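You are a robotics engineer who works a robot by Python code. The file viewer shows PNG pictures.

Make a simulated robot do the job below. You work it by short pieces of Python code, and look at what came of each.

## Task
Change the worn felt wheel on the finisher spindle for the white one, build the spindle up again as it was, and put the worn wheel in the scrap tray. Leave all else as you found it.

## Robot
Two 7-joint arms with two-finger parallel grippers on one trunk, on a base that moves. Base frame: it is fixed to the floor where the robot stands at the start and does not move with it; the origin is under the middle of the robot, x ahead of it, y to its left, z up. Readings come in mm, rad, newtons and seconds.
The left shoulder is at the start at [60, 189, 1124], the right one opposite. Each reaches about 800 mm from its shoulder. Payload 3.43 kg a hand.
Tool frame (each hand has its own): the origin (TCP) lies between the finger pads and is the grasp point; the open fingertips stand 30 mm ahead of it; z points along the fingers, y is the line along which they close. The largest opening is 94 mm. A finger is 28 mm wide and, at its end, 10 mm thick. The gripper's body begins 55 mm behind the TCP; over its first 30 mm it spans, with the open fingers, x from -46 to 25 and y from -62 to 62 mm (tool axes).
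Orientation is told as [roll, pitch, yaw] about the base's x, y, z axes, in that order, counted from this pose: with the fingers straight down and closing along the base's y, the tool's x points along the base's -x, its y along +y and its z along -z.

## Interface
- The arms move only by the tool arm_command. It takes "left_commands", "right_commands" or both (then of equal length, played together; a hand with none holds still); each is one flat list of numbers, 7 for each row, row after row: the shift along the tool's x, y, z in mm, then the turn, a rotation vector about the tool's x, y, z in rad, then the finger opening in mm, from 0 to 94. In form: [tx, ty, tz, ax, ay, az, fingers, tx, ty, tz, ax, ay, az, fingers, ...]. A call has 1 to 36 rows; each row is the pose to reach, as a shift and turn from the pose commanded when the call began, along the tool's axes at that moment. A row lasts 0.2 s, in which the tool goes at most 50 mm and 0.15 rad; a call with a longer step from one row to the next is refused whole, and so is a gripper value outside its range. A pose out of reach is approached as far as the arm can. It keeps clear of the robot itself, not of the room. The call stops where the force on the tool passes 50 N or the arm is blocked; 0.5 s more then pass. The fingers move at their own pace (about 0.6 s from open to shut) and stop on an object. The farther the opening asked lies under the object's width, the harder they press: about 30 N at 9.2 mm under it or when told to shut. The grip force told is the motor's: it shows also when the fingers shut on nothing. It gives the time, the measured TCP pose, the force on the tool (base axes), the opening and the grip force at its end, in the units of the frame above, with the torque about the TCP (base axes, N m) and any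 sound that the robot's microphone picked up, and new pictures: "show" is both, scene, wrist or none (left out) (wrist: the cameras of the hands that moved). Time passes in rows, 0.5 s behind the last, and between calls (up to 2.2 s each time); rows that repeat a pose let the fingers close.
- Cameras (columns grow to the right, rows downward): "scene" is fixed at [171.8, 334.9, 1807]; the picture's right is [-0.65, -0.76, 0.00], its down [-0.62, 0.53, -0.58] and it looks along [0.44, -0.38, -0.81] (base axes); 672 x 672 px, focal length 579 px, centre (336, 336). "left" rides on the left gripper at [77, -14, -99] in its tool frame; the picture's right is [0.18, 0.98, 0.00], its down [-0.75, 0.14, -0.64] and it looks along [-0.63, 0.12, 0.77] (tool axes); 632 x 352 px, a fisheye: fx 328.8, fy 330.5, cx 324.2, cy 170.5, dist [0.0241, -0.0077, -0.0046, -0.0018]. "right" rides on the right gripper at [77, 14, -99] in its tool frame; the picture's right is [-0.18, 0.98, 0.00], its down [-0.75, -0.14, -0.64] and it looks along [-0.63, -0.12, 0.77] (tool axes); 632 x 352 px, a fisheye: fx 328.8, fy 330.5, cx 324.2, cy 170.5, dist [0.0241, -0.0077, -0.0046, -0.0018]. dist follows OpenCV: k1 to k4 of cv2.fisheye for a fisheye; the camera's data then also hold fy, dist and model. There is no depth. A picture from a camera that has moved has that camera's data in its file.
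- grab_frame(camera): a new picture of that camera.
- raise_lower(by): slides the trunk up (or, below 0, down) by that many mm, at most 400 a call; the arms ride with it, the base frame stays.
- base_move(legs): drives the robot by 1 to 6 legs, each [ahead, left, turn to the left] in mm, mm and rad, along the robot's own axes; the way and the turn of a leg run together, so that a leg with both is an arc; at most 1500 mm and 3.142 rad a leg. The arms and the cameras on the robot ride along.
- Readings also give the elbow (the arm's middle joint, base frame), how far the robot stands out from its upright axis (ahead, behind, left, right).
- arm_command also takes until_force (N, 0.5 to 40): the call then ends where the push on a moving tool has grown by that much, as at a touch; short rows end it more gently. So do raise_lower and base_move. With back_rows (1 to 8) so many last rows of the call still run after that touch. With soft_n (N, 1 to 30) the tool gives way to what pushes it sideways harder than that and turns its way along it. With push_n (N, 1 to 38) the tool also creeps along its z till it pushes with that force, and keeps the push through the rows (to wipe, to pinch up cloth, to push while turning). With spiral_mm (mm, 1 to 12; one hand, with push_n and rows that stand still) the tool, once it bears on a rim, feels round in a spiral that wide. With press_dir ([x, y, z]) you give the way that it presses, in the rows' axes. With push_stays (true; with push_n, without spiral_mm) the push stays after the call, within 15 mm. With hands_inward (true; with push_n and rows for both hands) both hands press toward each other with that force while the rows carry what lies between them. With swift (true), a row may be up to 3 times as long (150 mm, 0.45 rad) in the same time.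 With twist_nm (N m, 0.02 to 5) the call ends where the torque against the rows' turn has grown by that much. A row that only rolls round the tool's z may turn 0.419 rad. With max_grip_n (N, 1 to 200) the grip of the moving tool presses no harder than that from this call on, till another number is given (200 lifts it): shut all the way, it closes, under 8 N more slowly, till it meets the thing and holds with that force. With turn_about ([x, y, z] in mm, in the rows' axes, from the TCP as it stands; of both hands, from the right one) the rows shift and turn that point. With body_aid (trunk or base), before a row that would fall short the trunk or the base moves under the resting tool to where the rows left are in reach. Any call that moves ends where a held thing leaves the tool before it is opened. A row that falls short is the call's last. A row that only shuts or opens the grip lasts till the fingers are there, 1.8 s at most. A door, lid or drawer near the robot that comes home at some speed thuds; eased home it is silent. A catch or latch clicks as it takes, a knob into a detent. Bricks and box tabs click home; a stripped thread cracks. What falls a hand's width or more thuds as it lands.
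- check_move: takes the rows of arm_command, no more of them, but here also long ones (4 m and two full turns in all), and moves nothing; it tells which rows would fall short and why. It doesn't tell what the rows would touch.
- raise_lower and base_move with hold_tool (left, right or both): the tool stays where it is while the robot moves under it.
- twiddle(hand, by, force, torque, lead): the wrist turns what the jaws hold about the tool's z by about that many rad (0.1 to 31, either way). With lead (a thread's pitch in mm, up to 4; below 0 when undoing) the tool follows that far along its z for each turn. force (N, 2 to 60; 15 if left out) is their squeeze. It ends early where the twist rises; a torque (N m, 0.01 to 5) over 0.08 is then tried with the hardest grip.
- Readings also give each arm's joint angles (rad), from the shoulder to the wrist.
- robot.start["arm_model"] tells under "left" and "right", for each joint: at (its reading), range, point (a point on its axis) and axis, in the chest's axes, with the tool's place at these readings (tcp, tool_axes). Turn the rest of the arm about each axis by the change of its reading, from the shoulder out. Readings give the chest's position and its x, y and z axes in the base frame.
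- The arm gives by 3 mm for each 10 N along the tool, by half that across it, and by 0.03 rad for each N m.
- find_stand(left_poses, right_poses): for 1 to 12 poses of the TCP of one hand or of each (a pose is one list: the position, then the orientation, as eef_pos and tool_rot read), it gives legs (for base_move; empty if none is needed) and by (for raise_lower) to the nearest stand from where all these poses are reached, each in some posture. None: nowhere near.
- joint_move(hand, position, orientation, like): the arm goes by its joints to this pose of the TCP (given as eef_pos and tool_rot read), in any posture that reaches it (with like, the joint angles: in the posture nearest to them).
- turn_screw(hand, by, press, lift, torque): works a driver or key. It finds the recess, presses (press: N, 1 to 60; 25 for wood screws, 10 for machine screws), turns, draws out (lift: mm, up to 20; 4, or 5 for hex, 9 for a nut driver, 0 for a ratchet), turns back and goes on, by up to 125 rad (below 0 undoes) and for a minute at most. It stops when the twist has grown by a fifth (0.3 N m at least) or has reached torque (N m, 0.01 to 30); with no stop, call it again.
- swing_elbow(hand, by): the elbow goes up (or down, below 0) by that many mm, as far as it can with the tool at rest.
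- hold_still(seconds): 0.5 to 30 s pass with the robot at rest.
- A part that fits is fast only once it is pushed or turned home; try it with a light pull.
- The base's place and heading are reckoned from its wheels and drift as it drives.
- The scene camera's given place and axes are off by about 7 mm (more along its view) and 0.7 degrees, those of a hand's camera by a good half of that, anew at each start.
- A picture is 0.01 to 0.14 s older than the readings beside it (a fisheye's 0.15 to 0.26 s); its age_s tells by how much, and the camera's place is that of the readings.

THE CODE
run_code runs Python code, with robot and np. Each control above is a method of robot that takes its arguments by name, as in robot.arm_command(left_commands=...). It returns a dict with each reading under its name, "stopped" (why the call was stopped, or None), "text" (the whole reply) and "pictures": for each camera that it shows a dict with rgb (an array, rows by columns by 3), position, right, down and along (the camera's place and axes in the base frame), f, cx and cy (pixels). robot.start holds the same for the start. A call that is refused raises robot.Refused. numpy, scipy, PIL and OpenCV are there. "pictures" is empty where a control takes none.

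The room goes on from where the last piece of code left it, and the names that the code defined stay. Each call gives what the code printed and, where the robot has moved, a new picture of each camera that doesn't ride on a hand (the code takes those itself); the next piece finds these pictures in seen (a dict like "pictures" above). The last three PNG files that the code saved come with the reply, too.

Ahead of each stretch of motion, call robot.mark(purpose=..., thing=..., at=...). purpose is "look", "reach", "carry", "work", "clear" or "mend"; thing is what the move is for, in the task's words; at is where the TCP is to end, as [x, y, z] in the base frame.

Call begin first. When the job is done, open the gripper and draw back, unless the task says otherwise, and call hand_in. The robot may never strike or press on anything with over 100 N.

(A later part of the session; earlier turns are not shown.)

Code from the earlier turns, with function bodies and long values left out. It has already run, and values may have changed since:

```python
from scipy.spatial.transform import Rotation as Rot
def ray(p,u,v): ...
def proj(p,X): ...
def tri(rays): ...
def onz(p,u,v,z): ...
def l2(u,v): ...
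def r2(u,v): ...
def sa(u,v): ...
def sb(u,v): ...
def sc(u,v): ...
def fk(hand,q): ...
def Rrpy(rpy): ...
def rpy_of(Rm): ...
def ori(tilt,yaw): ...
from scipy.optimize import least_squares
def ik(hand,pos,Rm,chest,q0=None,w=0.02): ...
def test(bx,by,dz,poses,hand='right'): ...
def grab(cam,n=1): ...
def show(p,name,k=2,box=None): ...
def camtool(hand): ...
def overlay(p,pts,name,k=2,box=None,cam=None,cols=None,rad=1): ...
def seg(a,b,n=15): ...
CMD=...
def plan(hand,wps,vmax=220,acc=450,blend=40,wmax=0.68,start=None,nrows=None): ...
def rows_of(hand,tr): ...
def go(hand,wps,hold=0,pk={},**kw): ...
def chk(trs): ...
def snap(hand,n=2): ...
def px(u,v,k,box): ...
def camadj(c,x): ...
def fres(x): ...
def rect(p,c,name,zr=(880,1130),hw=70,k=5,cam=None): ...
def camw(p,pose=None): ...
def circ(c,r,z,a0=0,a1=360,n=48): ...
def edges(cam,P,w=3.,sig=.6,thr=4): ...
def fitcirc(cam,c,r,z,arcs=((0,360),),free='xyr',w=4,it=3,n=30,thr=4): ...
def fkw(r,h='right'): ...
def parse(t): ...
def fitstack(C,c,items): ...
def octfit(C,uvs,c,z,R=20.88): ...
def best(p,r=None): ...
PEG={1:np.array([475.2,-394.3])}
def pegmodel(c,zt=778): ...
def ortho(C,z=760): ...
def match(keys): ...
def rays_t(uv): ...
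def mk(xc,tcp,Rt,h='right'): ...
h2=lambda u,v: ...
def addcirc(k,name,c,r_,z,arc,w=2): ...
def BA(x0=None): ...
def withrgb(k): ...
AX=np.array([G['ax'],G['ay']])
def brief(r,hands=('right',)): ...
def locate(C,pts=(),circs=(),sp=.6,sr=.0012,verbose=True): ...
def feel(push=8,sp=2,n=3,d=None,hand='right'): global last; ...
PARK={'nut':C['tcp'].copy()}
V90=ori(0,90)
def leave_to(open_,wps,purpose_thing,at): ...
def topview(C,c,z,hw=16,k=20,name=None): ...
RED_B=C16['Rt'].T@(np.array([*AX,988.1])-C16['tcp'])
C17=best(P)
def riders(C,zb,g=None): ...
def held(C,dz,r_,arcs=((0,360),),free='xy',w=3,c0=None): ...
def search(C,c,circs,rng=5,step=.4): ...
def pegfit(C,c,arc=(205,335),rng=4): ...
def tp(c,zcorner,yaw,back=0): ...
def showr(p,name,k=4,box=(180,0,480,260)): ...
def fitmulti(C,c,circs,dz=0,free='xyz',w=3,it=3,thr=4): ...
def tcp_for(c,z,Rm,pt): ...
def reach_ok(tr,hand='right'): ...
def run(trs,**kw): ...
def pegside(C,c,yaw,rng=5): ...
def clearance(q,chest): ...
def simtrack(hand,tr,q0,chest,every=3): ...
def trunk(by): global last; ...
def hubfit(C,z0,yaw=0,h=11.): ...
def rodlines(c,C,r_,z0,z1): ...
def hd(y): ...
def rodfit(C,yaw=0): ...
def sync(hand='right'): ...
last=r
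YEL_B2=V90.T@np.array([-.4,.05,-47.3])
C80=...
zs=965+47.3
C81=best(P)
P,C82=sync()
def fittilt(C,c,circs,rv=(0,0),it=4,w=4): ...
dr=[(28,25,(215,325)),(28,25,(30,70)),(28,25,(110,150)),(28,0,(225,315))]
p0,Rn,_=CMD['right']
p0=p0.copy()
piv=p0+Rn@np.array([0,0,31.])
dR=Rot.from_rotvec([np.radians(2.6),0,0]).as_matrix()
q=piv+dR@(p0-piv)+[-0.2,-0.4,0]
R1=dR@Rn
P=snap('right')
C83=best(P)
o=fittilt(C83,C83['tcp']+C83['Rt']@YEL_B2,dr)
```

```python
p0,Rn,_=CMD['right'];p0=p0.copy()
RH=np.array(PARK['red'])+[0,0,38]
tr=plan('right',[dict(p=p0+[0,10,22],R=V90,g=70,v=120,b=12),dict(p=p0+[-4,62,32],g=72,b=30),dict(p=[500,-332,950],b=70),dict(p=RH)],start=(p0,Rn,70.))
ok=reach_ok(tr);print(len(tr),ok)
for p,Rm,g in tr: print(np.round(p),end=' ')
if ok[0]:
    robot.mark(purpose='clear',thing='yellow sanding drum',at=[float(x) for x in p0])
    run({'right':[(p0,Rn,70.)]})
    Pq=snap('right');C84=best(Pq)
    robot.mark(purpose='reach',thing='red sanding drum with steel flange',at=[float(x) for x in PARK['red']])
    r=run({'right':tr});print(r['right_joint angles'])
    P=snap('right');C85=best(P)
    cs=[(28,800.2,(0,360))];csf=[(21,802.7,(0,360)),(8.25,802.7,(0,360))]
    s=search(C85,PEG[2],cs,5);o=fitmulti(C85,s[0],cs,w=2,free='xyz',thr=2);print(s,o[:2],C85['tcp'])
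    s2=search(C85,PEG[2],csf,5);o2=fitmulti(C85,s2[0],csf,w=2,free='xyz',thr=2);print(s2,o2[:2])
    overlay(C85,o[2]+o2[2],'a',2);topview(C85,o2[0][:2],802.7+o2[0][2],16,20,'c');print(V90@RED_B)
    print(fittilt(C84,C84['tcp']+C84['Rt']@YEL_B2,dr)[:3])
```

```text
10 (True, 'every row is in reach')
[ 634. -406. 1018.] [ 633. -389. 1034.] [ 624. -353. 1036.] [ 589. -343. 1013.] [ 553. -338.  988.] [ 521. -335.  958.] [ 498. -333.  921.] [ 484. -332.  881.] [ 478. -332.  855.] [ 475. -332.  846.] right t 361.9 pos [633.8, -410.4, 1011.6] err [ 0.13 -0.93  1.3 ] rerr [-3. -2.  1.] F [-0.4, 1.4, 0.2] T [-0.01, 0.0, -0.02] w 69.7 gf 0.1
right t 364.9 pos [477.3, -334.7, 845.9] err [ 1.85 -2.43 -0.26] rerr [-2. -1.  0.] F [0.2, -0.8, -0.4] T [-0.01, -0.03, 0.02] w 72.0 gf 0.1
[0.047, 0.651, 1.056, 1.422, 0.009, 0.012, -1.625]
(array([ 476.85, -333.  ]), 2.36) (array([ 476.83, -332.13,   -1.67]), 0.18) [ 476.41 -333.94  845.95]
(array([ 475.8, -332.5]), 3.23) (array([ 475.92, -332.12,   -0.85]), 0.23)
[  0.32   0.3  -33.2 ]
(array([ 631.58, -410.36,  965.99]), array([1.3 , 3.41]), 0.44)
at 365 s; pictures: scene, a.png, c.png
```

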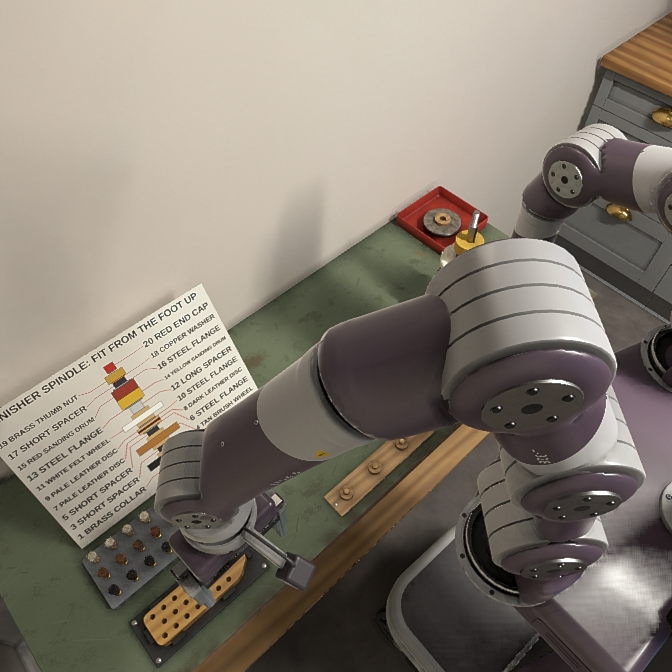

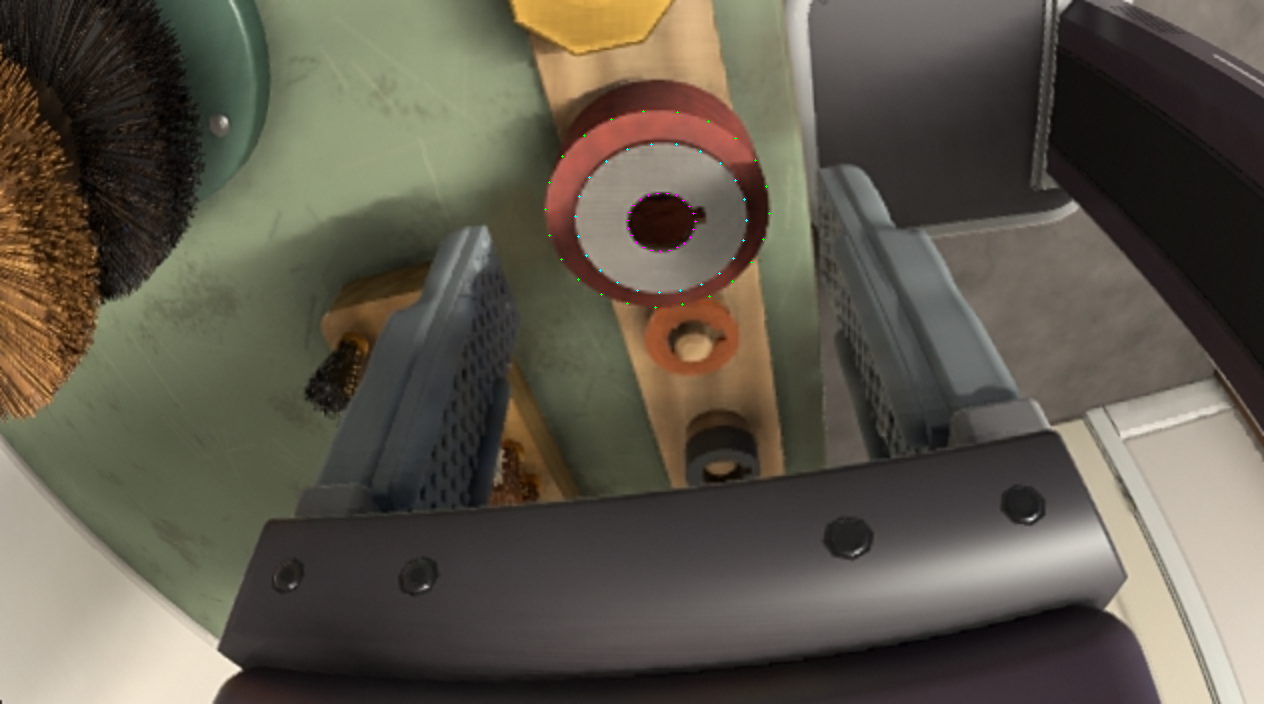

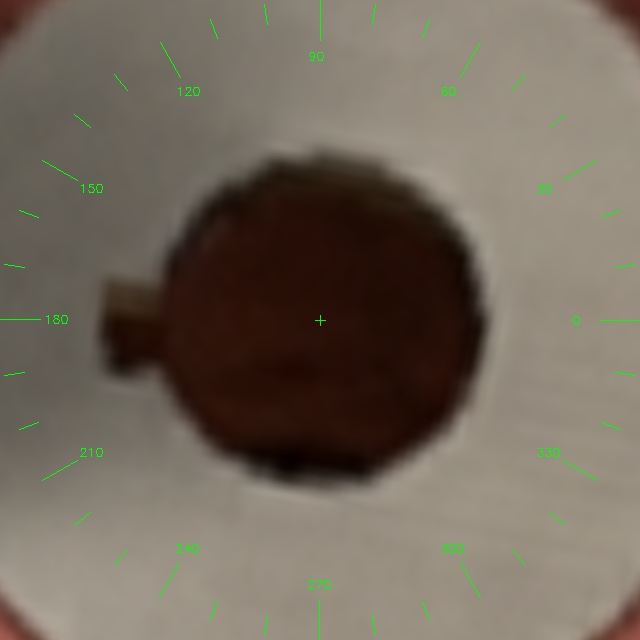

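```python
G=np.array([475.9,-331.2,808.6])
tr=plan('right',[dict(p=G,g=66,v=90)]);tr+=[(G,V90,66.),(G,V90,47.),(G,V90,47.)]
r=run({'right':tr});print(r['right_joint angles'])
P=snap('right');C86=best(P)
cs=[(28,800.2,(215,325)),(28,800.2,(40,140))]
o=fitmulti(C86,[476.8,-332.4],cs,w=3,free='xyz',thr=2);o2=fitmulti(C86,[475.9,-332.4],csf,w=3,free='xyz',thr=2);print(o[:2],o2[:2],C86['tcp'],np.degrees(rpy_of(C86['Rt'])))
overlay(C86,o[2]+o2[2],'a',2)
```

```text
right t 366.7 pos [477.2, -332.6, 809.1] err [ 1.3 -1.4  0.5] rerr [-2.  1. -2.] F [0.1, -0.3, -0.6] T [-0.01, 0.02, -0.01] w 55.2 gf 27.4
[0.038, 0.761, 1.134, 1.236, -0.016, 0.01, -1.592]
(array([ 476.43, -333.53,   -0.64]), 0.21) (array([ 475.34, -333.71,    0.31]), 0.14) [ 476.23 -333.09  808.62] [ 0.08  0.11 89.92]
at 367 s; pictures: scene, a.png
```

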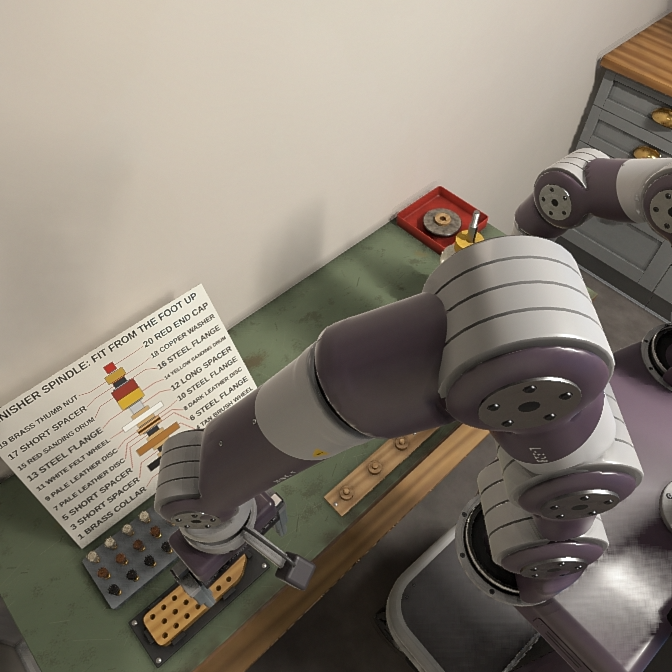

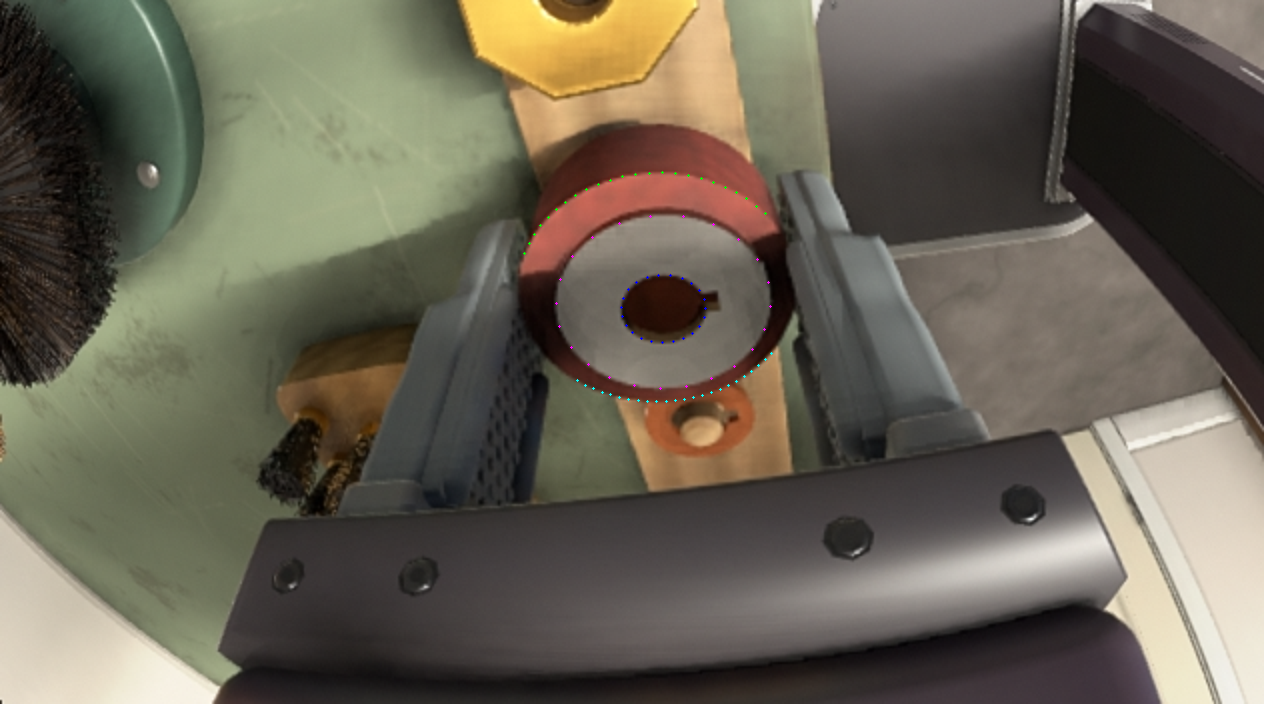

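```python
p0,Rn,_=CMD['right']
RED_B2=V90.T@np.array([0.2,-.45,-33.8])
H=tcp_for([634.2,-408.6],1072,V90,RED_B2)
tr=plan('right',[dict(p=p0+[0,0,50],v=80,b=30),dict(p=[540,-368,1090],b=90),dict(p=H+[-8,4,15],b=14,v=130),dict(p=H,v=50)],vmax=170,acc=260)
ok=reach_ok(tr);print(len(tr),ok,H)
for p,Rm,g in tr: print(np.round(p),end=' ')
if ok[0]:
    robot.mark(purpose='carry',thing='red sanding drum with steel flange',at=[float(x) for x in tcp_for(AX,989,V90,RED_B2)])
    r=run({'right':tr});print(r['right_joint angles'])
    P=snap('right');C87=best(P)
    b=C87['tcp']+C87['Rt']@RED_B2
    cs=[(28,b[2]+25,(215,325)),(28,b[2]+25,(40,140))];csf=[(21,b[2]+27.9,(0,360)),(8.25,b[2]+27.9,(0,360))]
    o=fitmulti(C87,b,cs,w=2,free='xyz',thr=2);s2=search(C87,b,csf,5);o2=fitmulti(C87,s2[0],csf,w=2,free='xyz',thr=2);print(o[:2],o2[:2],b,C87['tcp'],np.degrees(rpy_of(C87['Rt'])))
    cs3=[(27.8,989.2,(160,380)),(27.8,964.5,(215,325))]
    s=search(C87,AX,cs3,4);o3=fitmulti(C87,s[0],cs3,w=2,free='xy',thr=2);print(s,o3[:2],search(C17,AX,cs3,4))
    overlay(C87,o[2]+o2[2]+o3[2]+rodlines(o3[0][:2],C87,8,989,1029),'a',4,(230,0,430,220))
```

```text
18 (True, 'every row is in reach') [ 634.   -408.15 1105.8 ]
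[ 476. -331.  814.] [ 476. -331.  827.] [ 476. -331.  843.] [ 478. -332.  859.] [ 482. -335.  879.] [ 489. -339.  908.] [ 498. -344.  939.] [ 507. -349.  971.] [ 516. -354. 1002.] [ 526. -360. 1033.] [ 539. -366. 1062.] [ 553. -373. 1083.] [ 571. -381. 1099.] [ 592. -390. 1109.] [ 613. -399. 1116.] [ 625. -404. 1116.] [ 632. -407. 1110.] [ 634. -408. 1106.] right t 371.0 pos [633.0, -411.0, 1107.6] err [-1.   -2.85  1.8 ] rerr [-3. -1.  0.] F [0.2, -0.5, -0.4] T [0.02, 0.02, -0.03] w 55.0 gf 26.9
[0.197, 0.559, 0.295, 1.447, 0.0, 0.841, -1.766]
(array([ 633.14, -410.97,   -0.28]), 0.21) (array([ 632.13, -411.12,    0.16]), 0.24) [ 633.12 -411.03 1073.09] [ 632.9  -410.51 1106.89] [-0.05  0.12 90.02]
(array([ 633.35, -410.13]), 1.89) (array([ 633.38, -410.19,    0.  ]), 0.22) (array([ 634.  , -409.18]), 1.68)
at 371 s; pictures: scene, a.png
```

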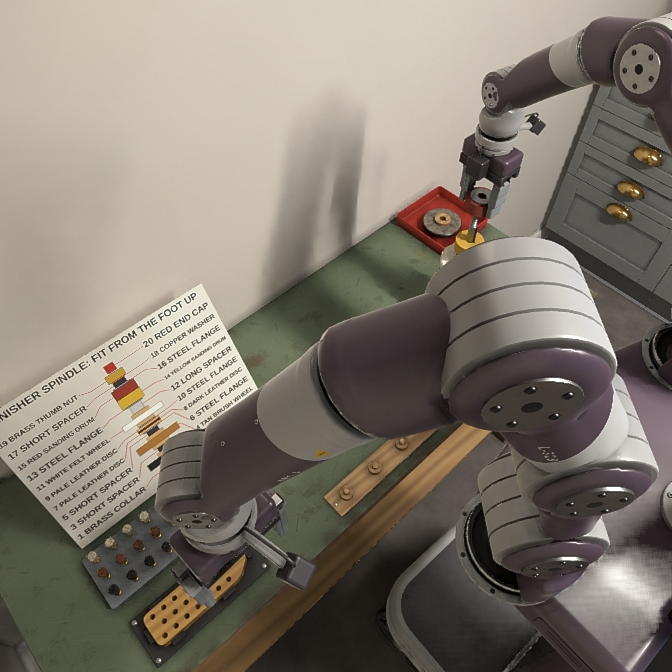

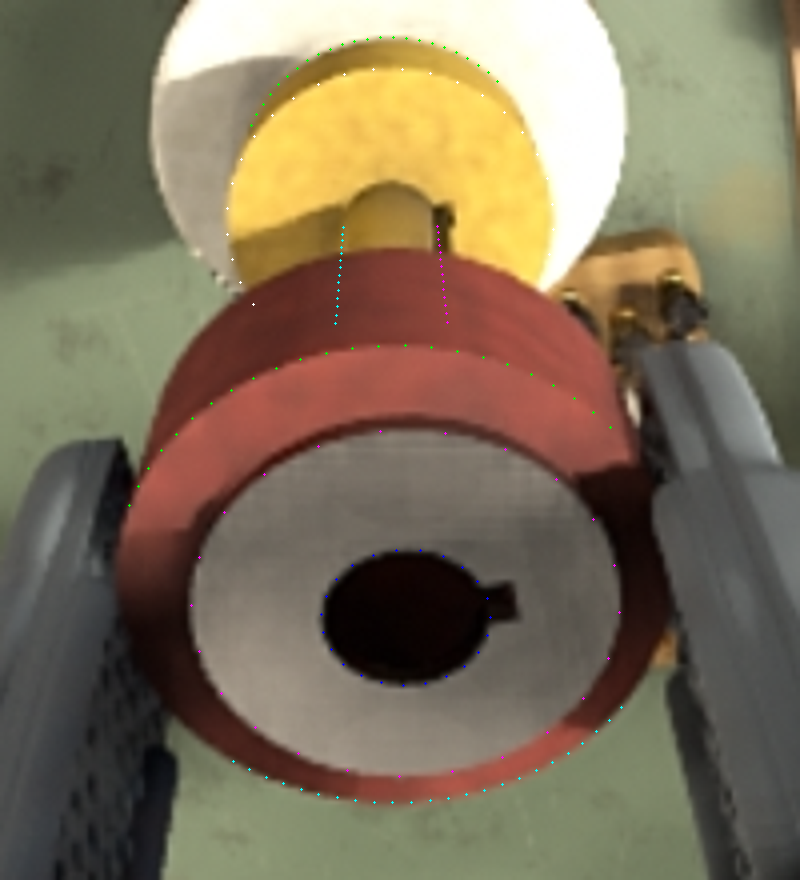

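```python
p0=CMD['right'][0].copy();q=p0+[0.6,1.0,0]
zs=989.2+33.8
r=go('right',[dict(p=q+[0,0,-4],v=25,b=2),dict(p=[q[0],q[1],zs+6],v=60,b=0),dict(p=[q[0],q[1],zs-3],v=12)],until_force=4)
P=snap('right');C88=best(P);print(C88['tcp'],C88['tcp']+C88['Rt']@RED_B2)
show(P,'a',4,(230,0,430,220))
```

```text
right t 373.7 pos [634.5, -408.4, 1062.4] err [-0.1  -1.25  0.  ] rerr [-2.  1.  0.] F [-0.5, -0.1, -0.8] T [0.02, -0.01, 0.02] w 55.0 gf 26.6
  > stopped in row 6 (right hand): the force on the tool changed by as much as was asked; the commanded pose now lies on the row's line, as far along as the tool got
[ 633.69 -408.54 1061.93] [ 633.83 -409.03 1028.13]
at 374 s; pictures: scene, a.png
```

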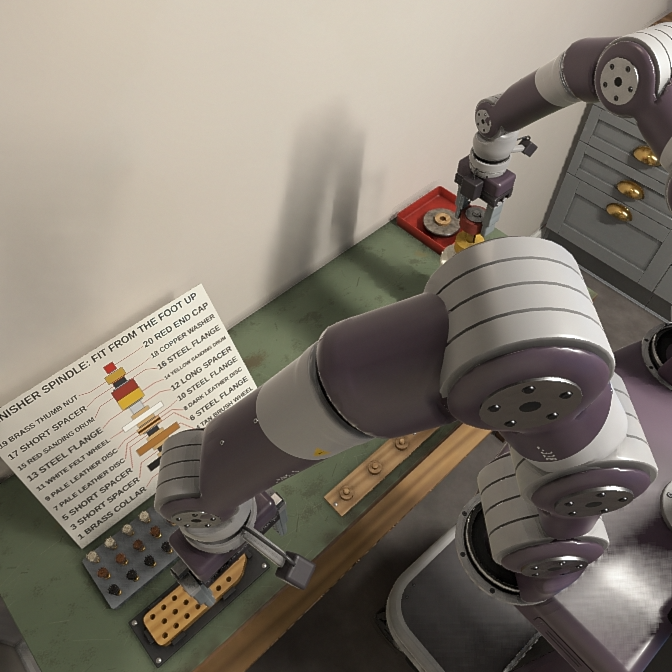

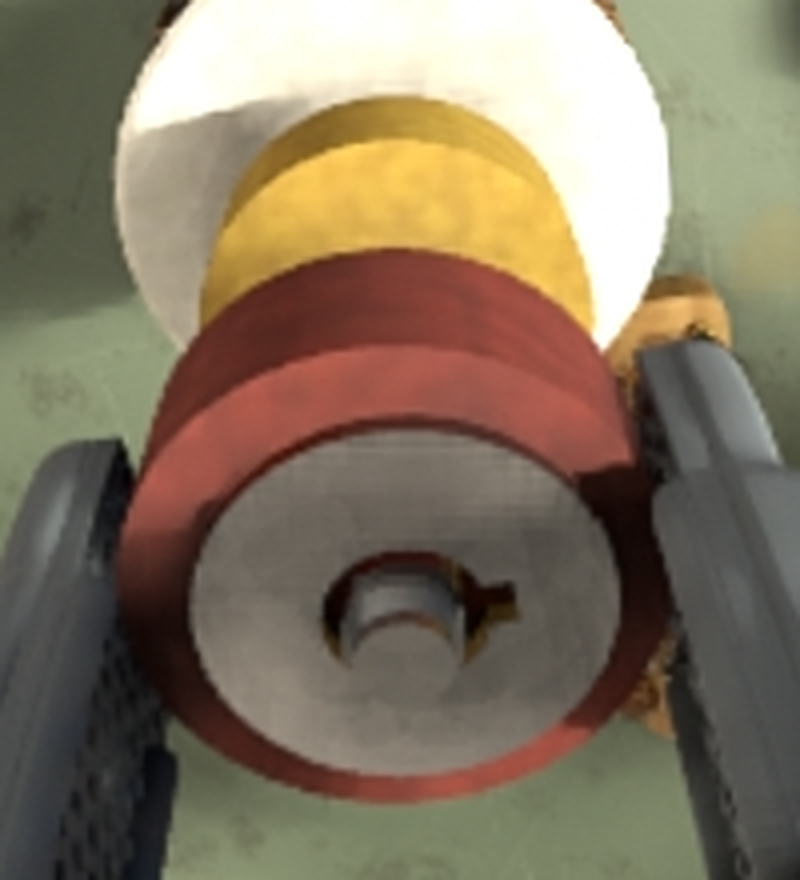

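```python
r=feel(6,1.5)
P,C89=sync();print(C89['tcp'],C89['tcp']+C89['Rt']@RED_B2,np.degrees(rpy_of(C89['Rt'])))
show(P,'a',2)
print(fittilt(C89,C89['tcp']+C89['Rt']@RED_B2,dr)[:3],fittilt(C88,C88['tcp']+C88['Rt']@RED_B2,dr)[:3])
```

```text
right t 380.9 pos [633.7, -408.8, 1020.7] err [ -0.9   -1.65 -41.7 ] rerr [ 1. 17. -2.] F [-1.2, 1.0, 1.4] T [-0.01, 0.0, 0.0] w 55.0 gf 26.4
  > the right tool went since the first touch: [-0.1, 0.6, -40.7]
  > stopped in row 3 (right hand): it sank and bears again, or is held from two sides; the commanded pose is now the measured one
[ 633.42 -408.95 1021.01] [ 633.06 -409.36  987.21] [ 0.96 -0.07 89.95]
(array([ 633.26, -408.7 ,  986.5 ]), array([0.78, 0.69]), 0.33) (array([ 634.04, -408.32, 1027.31]), array([ 0.64, -0.15]), 0.21)
at 381 s; pictures: scene, a.png
```

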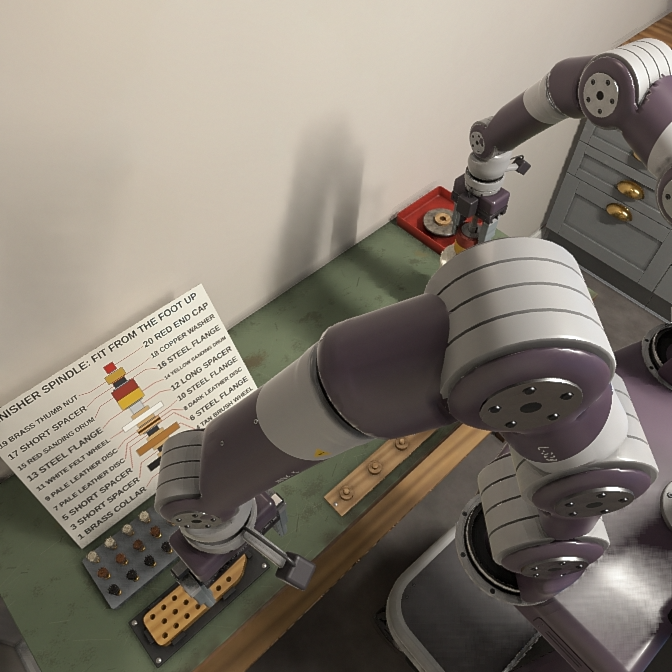

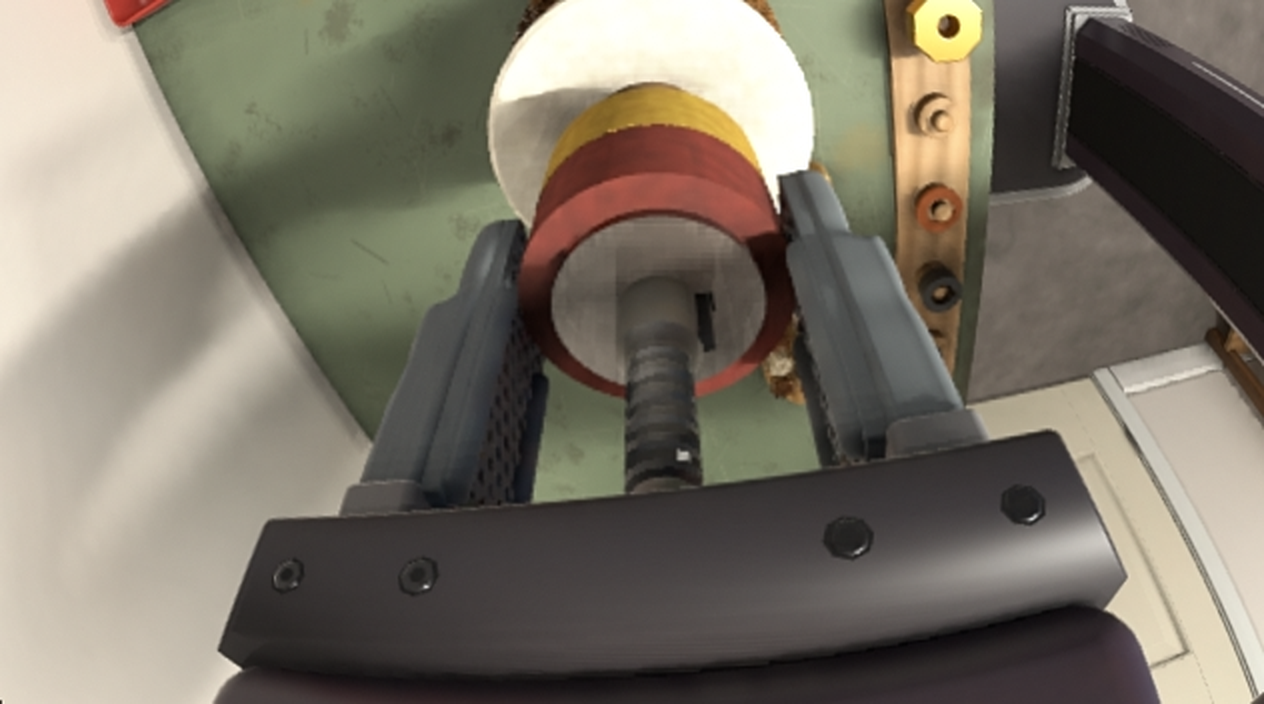

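```python
p0,Rn,_=CMD['right'];p0=p0.copy()
SH=np.array(PARK['spacer'])+[-1,1,30]
tr=plan('right',[dict(p=p0+[0,10,24],R=V90,g=70,v=120,b=12),dict(p=p0+[-4,66,38],g=66,b=30),dict(p=[495,-235,935],g=46,b=70),dict(p=SH,g=44)],start=(p0,Rn,70.))
ok=reach_ok(tr);print(len(tr),ok)
for p,Rm,g in tr: print(np.round(p),end=' ')
if ok[0]:
    robot.mark(purpose='clear',thing='red sanding drum with steel flange',at=[float(x) for x in p0])
    run({'right':[(p0,Rn,70.)]})
    Pq=snap('right');C90=best(Pq)
    robot.mark(purpose='reach',thing='short spacer',at=[float(x) for x in PARK['spacer']])
    r=run({'right':tr});print(r['right_joint angles'])
    P=snap('right');C91=best(P)
    cs=[(14,787.2,(0,360)),(8.25,787.2,(0,360))]
    s=search(C91,PEG[4],cs,5);o=fitmulti(C91,s[0],cs,w=2,free='xyz',thr=2);print(s,o[:2],C91['tcp'])
    overlay(C91,o[2],'a',2);topview(C91,s[0],787.2,16,20,'c')
```

```text
12 (True, 'every row is in reach')
[ 633. -406. 1028.] [ 633. -393. 1046.] [ 630. -361. 1054.] [ 611. -328. 1042.] [ 584. -307. 1017.] [ 558. -286.  993.] [ 532. -264.  968.] [ 509. -246.  940.] [ 490. -230.  905.] [ 478. -220.  870.] [ 472. -215.  847.] [ 470. -213.  839.] right t 381.5 pos [634.2, -409.2, 1020.5] err [ 0.78 -0.25 -0.51] rerr [-0.  0. -1.] F [-0.2, 0.7, -0.2] T [0.0, -0.03, 0.0] w 70.3 gf 0.1
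right t 385.0 pos [472.0, -214.5, 839.3] err [ 1.5  -1.35  0.1 ] rerr [ 1. -2. -5.] F [-0.1, 0.4, -0.3] T [-0.01, 0.02, 0.03] w 44.0 gf 0.1
[-0.358, 0.752, 0.942, 1.429, 0.01, 0.01, -1.218]
(array([ 471.6 , -214.25]), 1.78) (array([ 471.21, -217.01,    5.09]), 0.49) [ 471.98 -214.78  838.95]
at 385 s; pictures: scene, a.png, c.png
```

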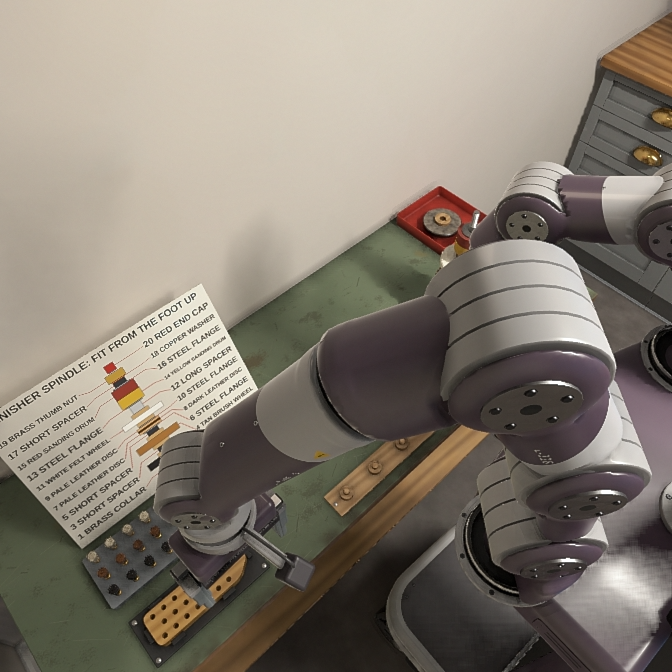

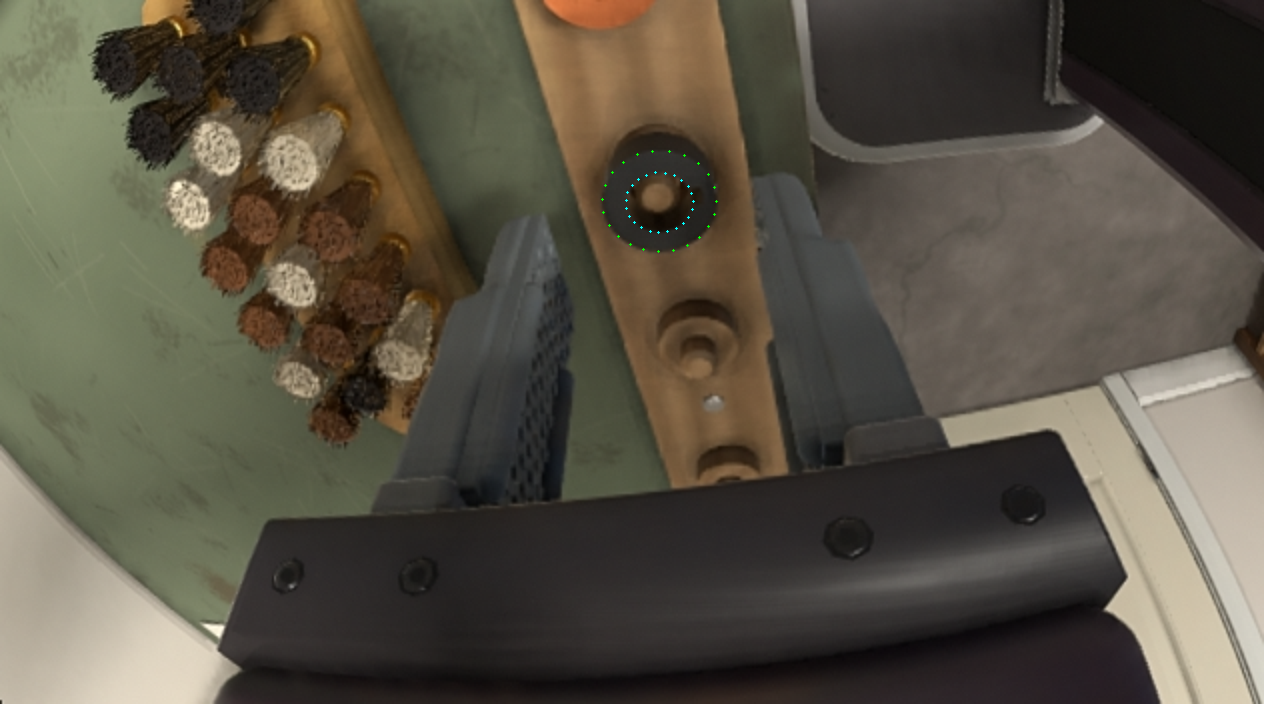

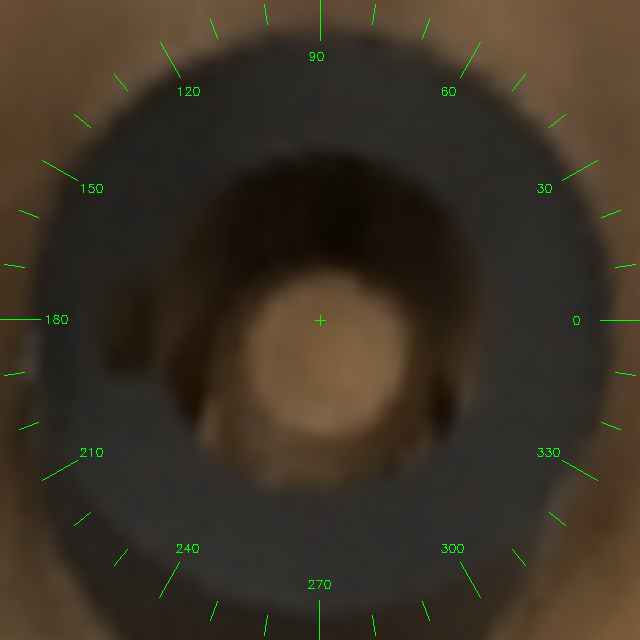

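```python
G=np.array([470.4,-213.0,808.8])
tr=plan('right',[dict(p=G,g=38,v=90)]);tr+=[(G,V90,38.),(G,V90,20.),(G,V90,20.)]
r=run({'right':tr});print(r['right_joint angles'])
P=snap('right');C92=best(P)
cs=[(14,787.2,(40,140)),(8.25,787.2,(0,360)),(14,775.2,(225,315))]
s=search(C92,[471.6,-214.3],cs,3);print(s,C92['tcp'],np.degrees(rpy_of(C92['Rt'])))
SP_B=C92['Rt'].T@(np.array([*s[0],775.2])-C92['tcp']);print(V90@SP_B)
overlay(C92,[circ(s[0],r_,z,*a,24) for r_,z,a in cs],'a',4,(230,20,430,200))
```

```text
right t 386.8 pos [472.9, -214.3, 807.7] err [ 2.5 -1.3 -1.1] rerr [ 1. -2. -5.] F [0.1, 0.0, -0.9] T [0.02, -0.01, 0.02] w 28.1 gf 23.9
[-0.358, 0.867, 0.934, 1.344, -0.012, -0.009, -1.197]
(array([ 473.  , -213.55]), 1.9) [ 472.75 -214.63  807.72] [-0.17 -0.05 89.76]
[  0.15   1.05 -32.52]
at 387 s; pictures: scene, a.png
```

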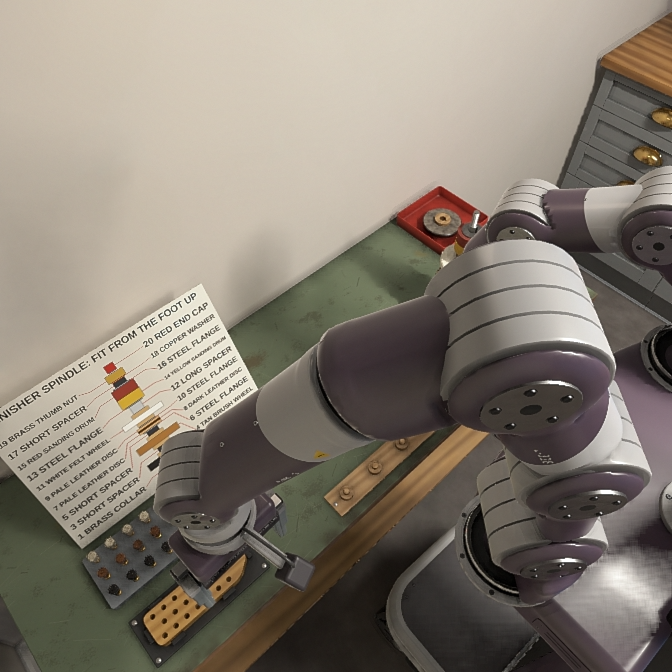

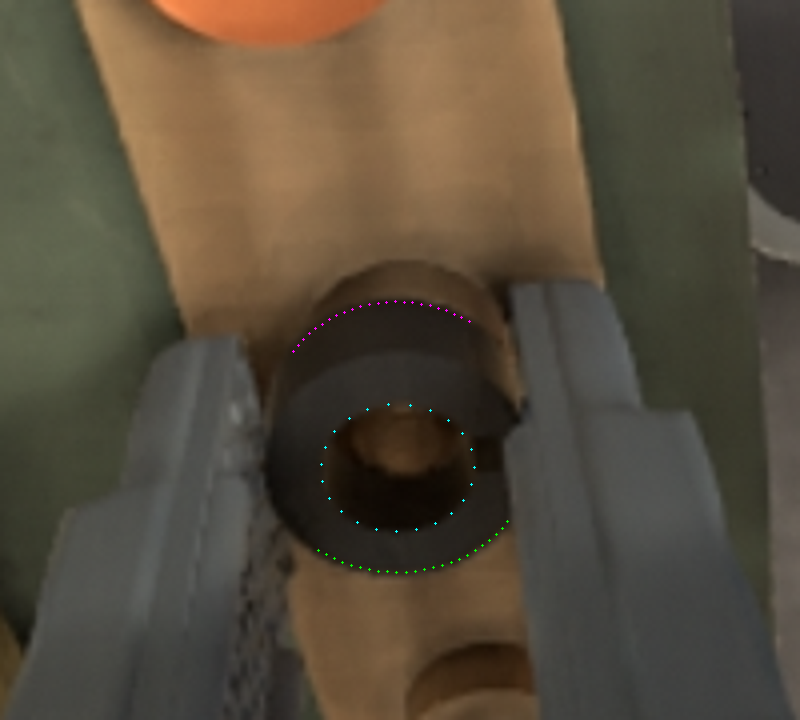

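```python
p0,Rn,_=CMD['right']
H=tcp_for([634.0,-408.0],1071,V90,SP_B)
tr=plan('right',[dict(p=p0+[0,0,45],v=100,b=25),dict(p=[548,-335,1092],b=90),dict(p=H+[-6,6,14],b=12,v=160),dict(p=H,v=60)])
ok=reach_ok(tr);print(len(tr),ok,H)
for p,Rm,g in tr: print(np.round(p),end=' ')
if ok[0]:
    robot.mark(purpose='carry',thing='short spacer',at=[float(x) for x in tcp_for(AX,1016,V90,SP_B)])
    r=run({'right':tr});print(r['right_joint angles'])
    P=snap('right');C93=best(P)
    b=C93['tcp']+C93['Rt']@SP_B
    cs=[(14,b[2]+12,(40,140)),(8.25,b[2]+12,(0,360)),(14,b[2],(225,315))]
    s=search(C93,b,cs,3);print(s,b,C93['tcp'],np.degrees(rpy_of(C93['Rt'])))
    cs3=[(27.8,1014,(190,350)),(27.8,989.2,(215,325)),(21,1016.5,(190,350))]
    s3=search(C93,AX,cs3,4);o3=fitmulti(C93,s3[0],cs3,w=2,free='xy',thr=2);o4=fitmulti(C93,s3[0],cs3,w=2,free='xyz',thr=2);print(s3,o3[:2],o4[:2])
    overlay(C93,[circ(s[0],r_,z,*a,24) for r_,z,a in cs]+o3[2]+rodlines(o3[0][:2],C93,5.75,1031,1063),'a',4,(230,0,430,220))
```

```text
15 (True, 'every row is in reach') [ 633.85 -409.05 1103.52]
[ 470. -213.  817.] [ 471. -213.  837.] [ 473. -217.  856.] [ 480. -228.  884.] [ 492. -247.  920.] [ 504. -266.  957.] [ 516. -285.  994.] [ 528. -304. 1030.] [ 544. -325. 1064.] [ 560. -343. 1086.] [ 580. -362. 1101.] [ 603. -382. 1109.] [ 622. -398. 1115.] [ 631. -406. 1110.] [ 634. -409. 1104.] right t 390.4 pos [633.2, -412.9, 1101.9] err [-0.65 -3.85 -1.62] rerr [ 1. -2. -5.] F [0.0, -0.3, -0.1] T [0.01, -0.02, 0.04] w 28.1 gf 24.1
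[0.204, 0.7, 0.03, 1.62, 0.003, 0.789, -1.773]
(array([ 633.26, -411.56]), 2.2) [ 633.41 -411.36 1069.39] [ 633.15 -412.44 1101.9 ] [-0.18 -0.05 89.8 ]
(array([ 633.  , -409.13]), 2.39) (array([ 633.02, -409.16,    0.  ]), 0.34) (array([ 632.98, -409.35,    0.76]), 0.34)
at 390 s; pictures: scene, a.png
```

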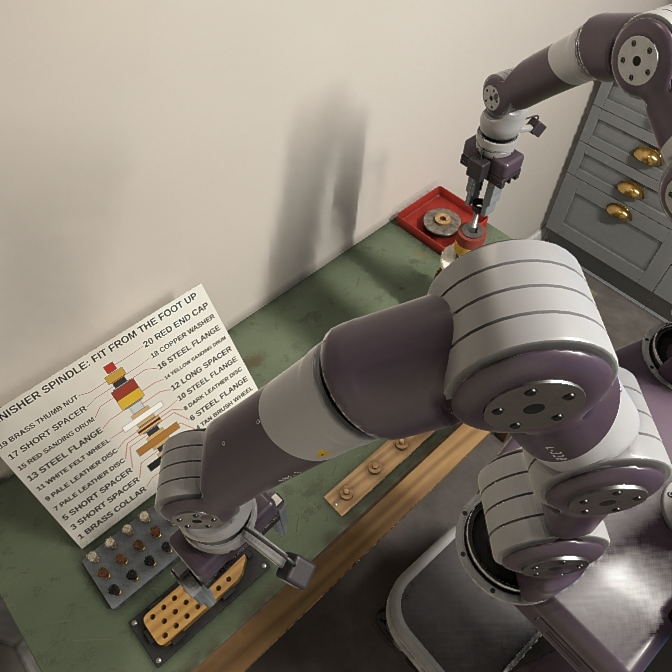

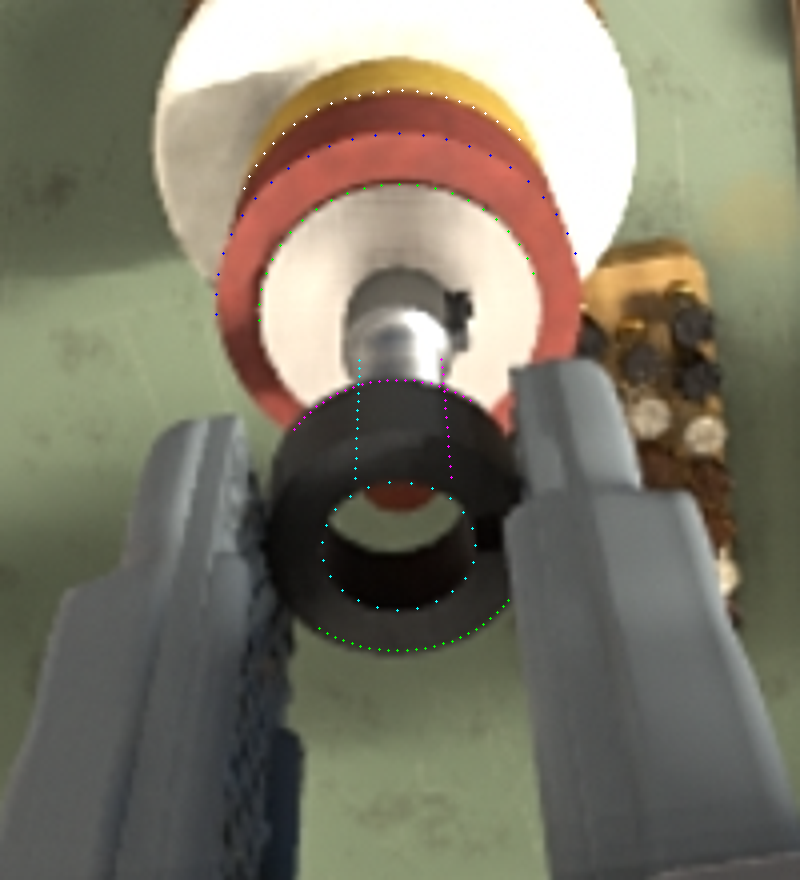

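```python
p0=CMD['right'][0].copy();q=p0+[0.1,2.3,0];q2=p0+[-0.2,1.5,0]
zs=1016.3+32.5
r=go('right',[dict(p=q+[0,0,-1.5],v=20,b=1),dict(p=[q2[0],q2[1],1064],v=60,b=0),dict(p=[q2[0],q2[1],zs-3],v=16)],until_force=4)
P=snap('right');C94=best(P);print(C94['tcp'],C94['tcp']+C94['Rt']@SP_B)
show(P,'a',4,(230,0,430,220))
```

```text
right t 393.2 pos [634.9, -411.6, 1061.8] err [ 1.25 -4.05  0.  ] rerr [ 1. -2. -5.] F [0.1, 0.5, 1.1] T [0.02, -0.01, 0.0] w 28.1 gf 23.9
  > stopped in row 8 (right hand): the force on the tool changed by as much as was asked; the commanded pose now lies on the row's line, as far along as the tool got
[ 634.23 -410.61 1061.2 ] [ 634.47 -409.52 1028.68]
at 393 s; pictures: scene, a.png
```

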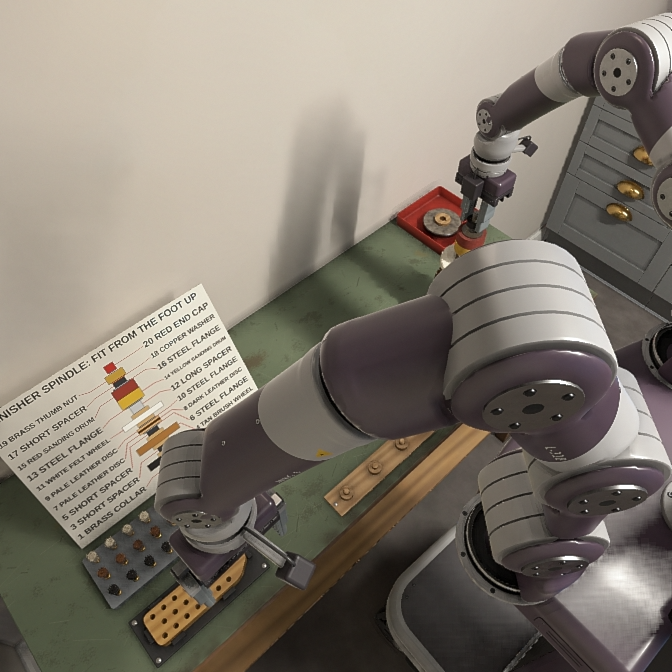

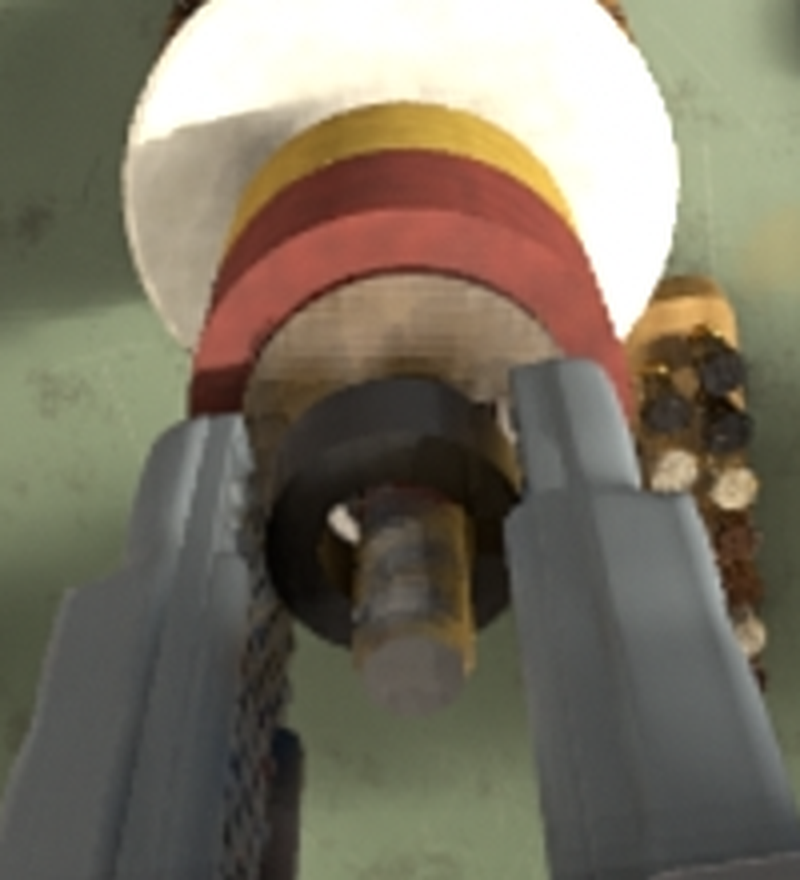

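```python
r=feel(6,2)
P,C95=sync();print(C95['tcp'],C95['tcp']+C95['Rt']@SP_B,np.degrees(rpy_of(C95['Rt'])))
show(P,'a',4,(230,0,430,240))
```

```text
right t 399.9 pos [634.0, -409.7, 1047.9] err [  0.35  -2.15 -13.9 ] rerr [ -9. -11.  -4.] F [0.0, -3.9, -0.5] T [-0.09, 0.06, -0.02] w 27.8 gf 23.8
  > the right tool went since the first touch: [-0.1, 1.0, 0.2]
  > stopped in row 3 (right hand): it sank and bears again, or is held from two sides; the commanded pose is now the measured one
[ 633.51 -409.28 1047.71] [ 634.   -408.53 1015.19] [-0.61  0.52 89.82]
at 400 s; pictures: scene, a.png
```

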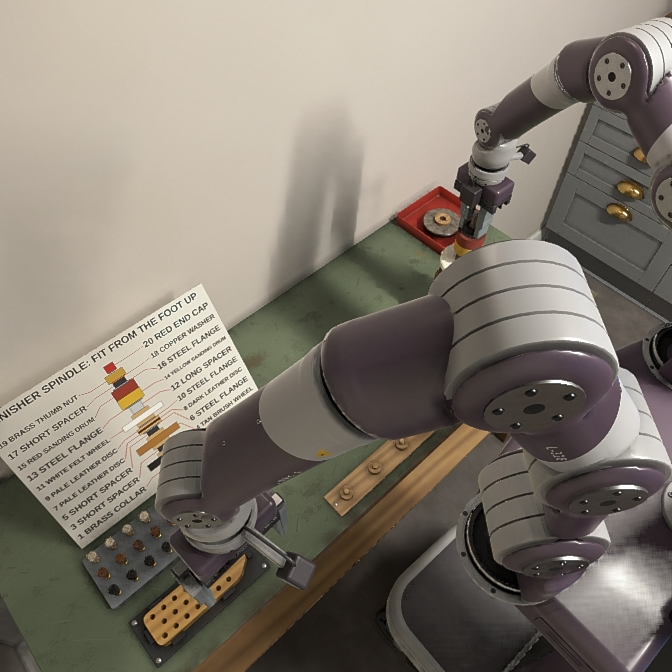

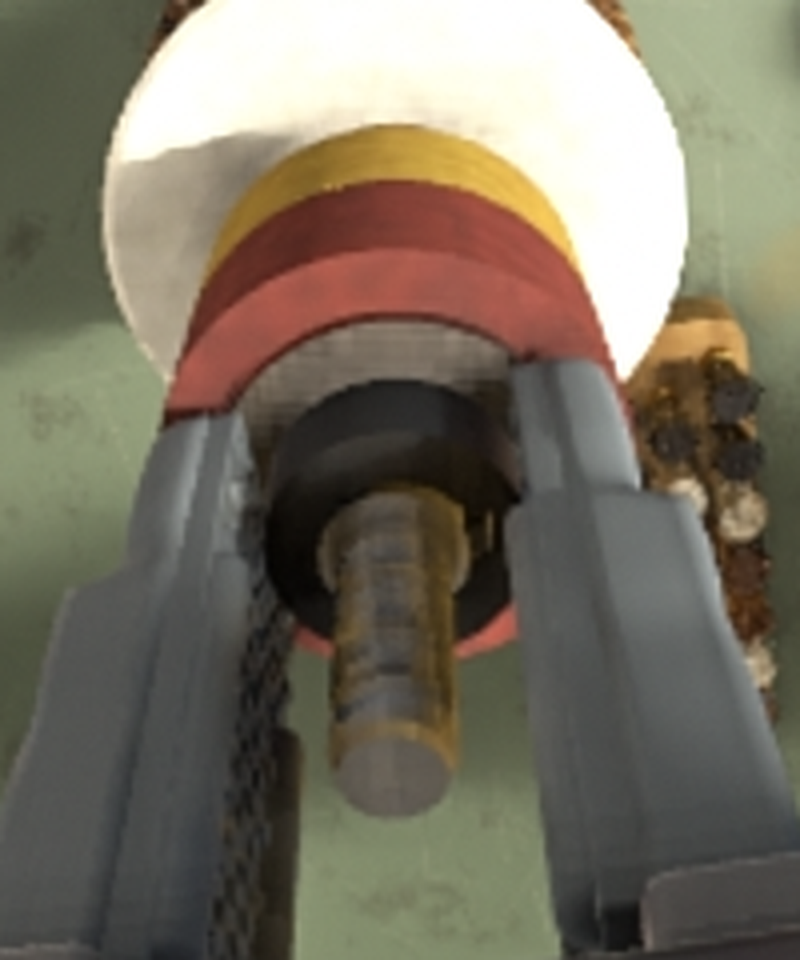

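```python
p0,Rn,_=CMD['right'];p0=p0.copy()
WH=np.array(PARK['washer'])+[-1.5,1.2,30]
tr=plan('right',[dict(p=p0+[0,8,20],R=V90,g=44,v=120,b=12),dict(p=p0+[-4,58,30],g=44,b=30),dict(p=[497,-285,940],g=46,b=70),dict(p=WH,g=46)],start=(p0,Rn,44.))
ok=reach_ok(tr);print(len(tr),ok)
for p,Rm,g in tr: print(np.round(p),end=' ')
if ok[0]:
    robot.mark(purpose='clear',thing='short spacer',at=[float(x) for x in p0])
    run({'right':[(p0,Rn,44.)]})
    Pq=snap('right');C96=best(Pq);show(Pq,'b',5,(250,50,410,220))
    robot.mark(purpose='reach',thing='copper washer',at=[float(x) for x in PARK['washer']])
    r=run({'right':tr});print(r['right_joint angles'])
    P=snap('right');C97=best(P)
    cs=[(15.5,777.9,(0,360)),(8.25,777.9,(160,380))]
    s=search(C97,PEG[3],cs,5);o=fitmulti(C97,s[0],cs,w=2,free='xyz',thr=2);print(s,o[:2],C97['tcp'],pegfit(C97,PEG[4]))
    overlay(C97,o[2],'a',2);topview(C97,s[0],777.9,18,18,'c')
```

```text
11 (True, 'every row is in reach')
[ 634. -406. 1056.] [ 632. -387. 1071.] [ 622. -350. 1069.] [ 593. -333. 1040.] [ 565. -319. 1010.] [ 536. -304.  980.] [ 511. -292.  946.] [ 492. -282.  908.] [ 480. -276.  868.] [ 474. -273.  842.] [ 472. -272.  833.] right t 400.9 pos [633.7, -409.6, 1048.3] err [ 0.19 -0.32  0.59] rerr [ 0.  2. -1.] F [0.6, 0.0, -0.7] T [-0.04, -0.01, 0.0] w 44.0 gf 0.1
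right t 403.6 pos [472.4, -268.5, 835.8] err [0.45 3.2  2.4 ] rerr [ 7.  1. -6.] F [-0.1, 0.4, 0.2] T [-0.02, 0.02, -0.04] w 46.3 gf 0.1
[-0.18, 0.667, 1.114, 1.346, 0.396, 0.019, -1.782]
(array([ 474.55, -273.25]), 1.47) (array([ 474.51, -273.83,    1.59]), 0.52) [ 470.81 -267.92  836.38] (array([ 472.45, -213.15]), 2.12)
at 404 s; pictures: scene, b.png, a.png, c.png
```

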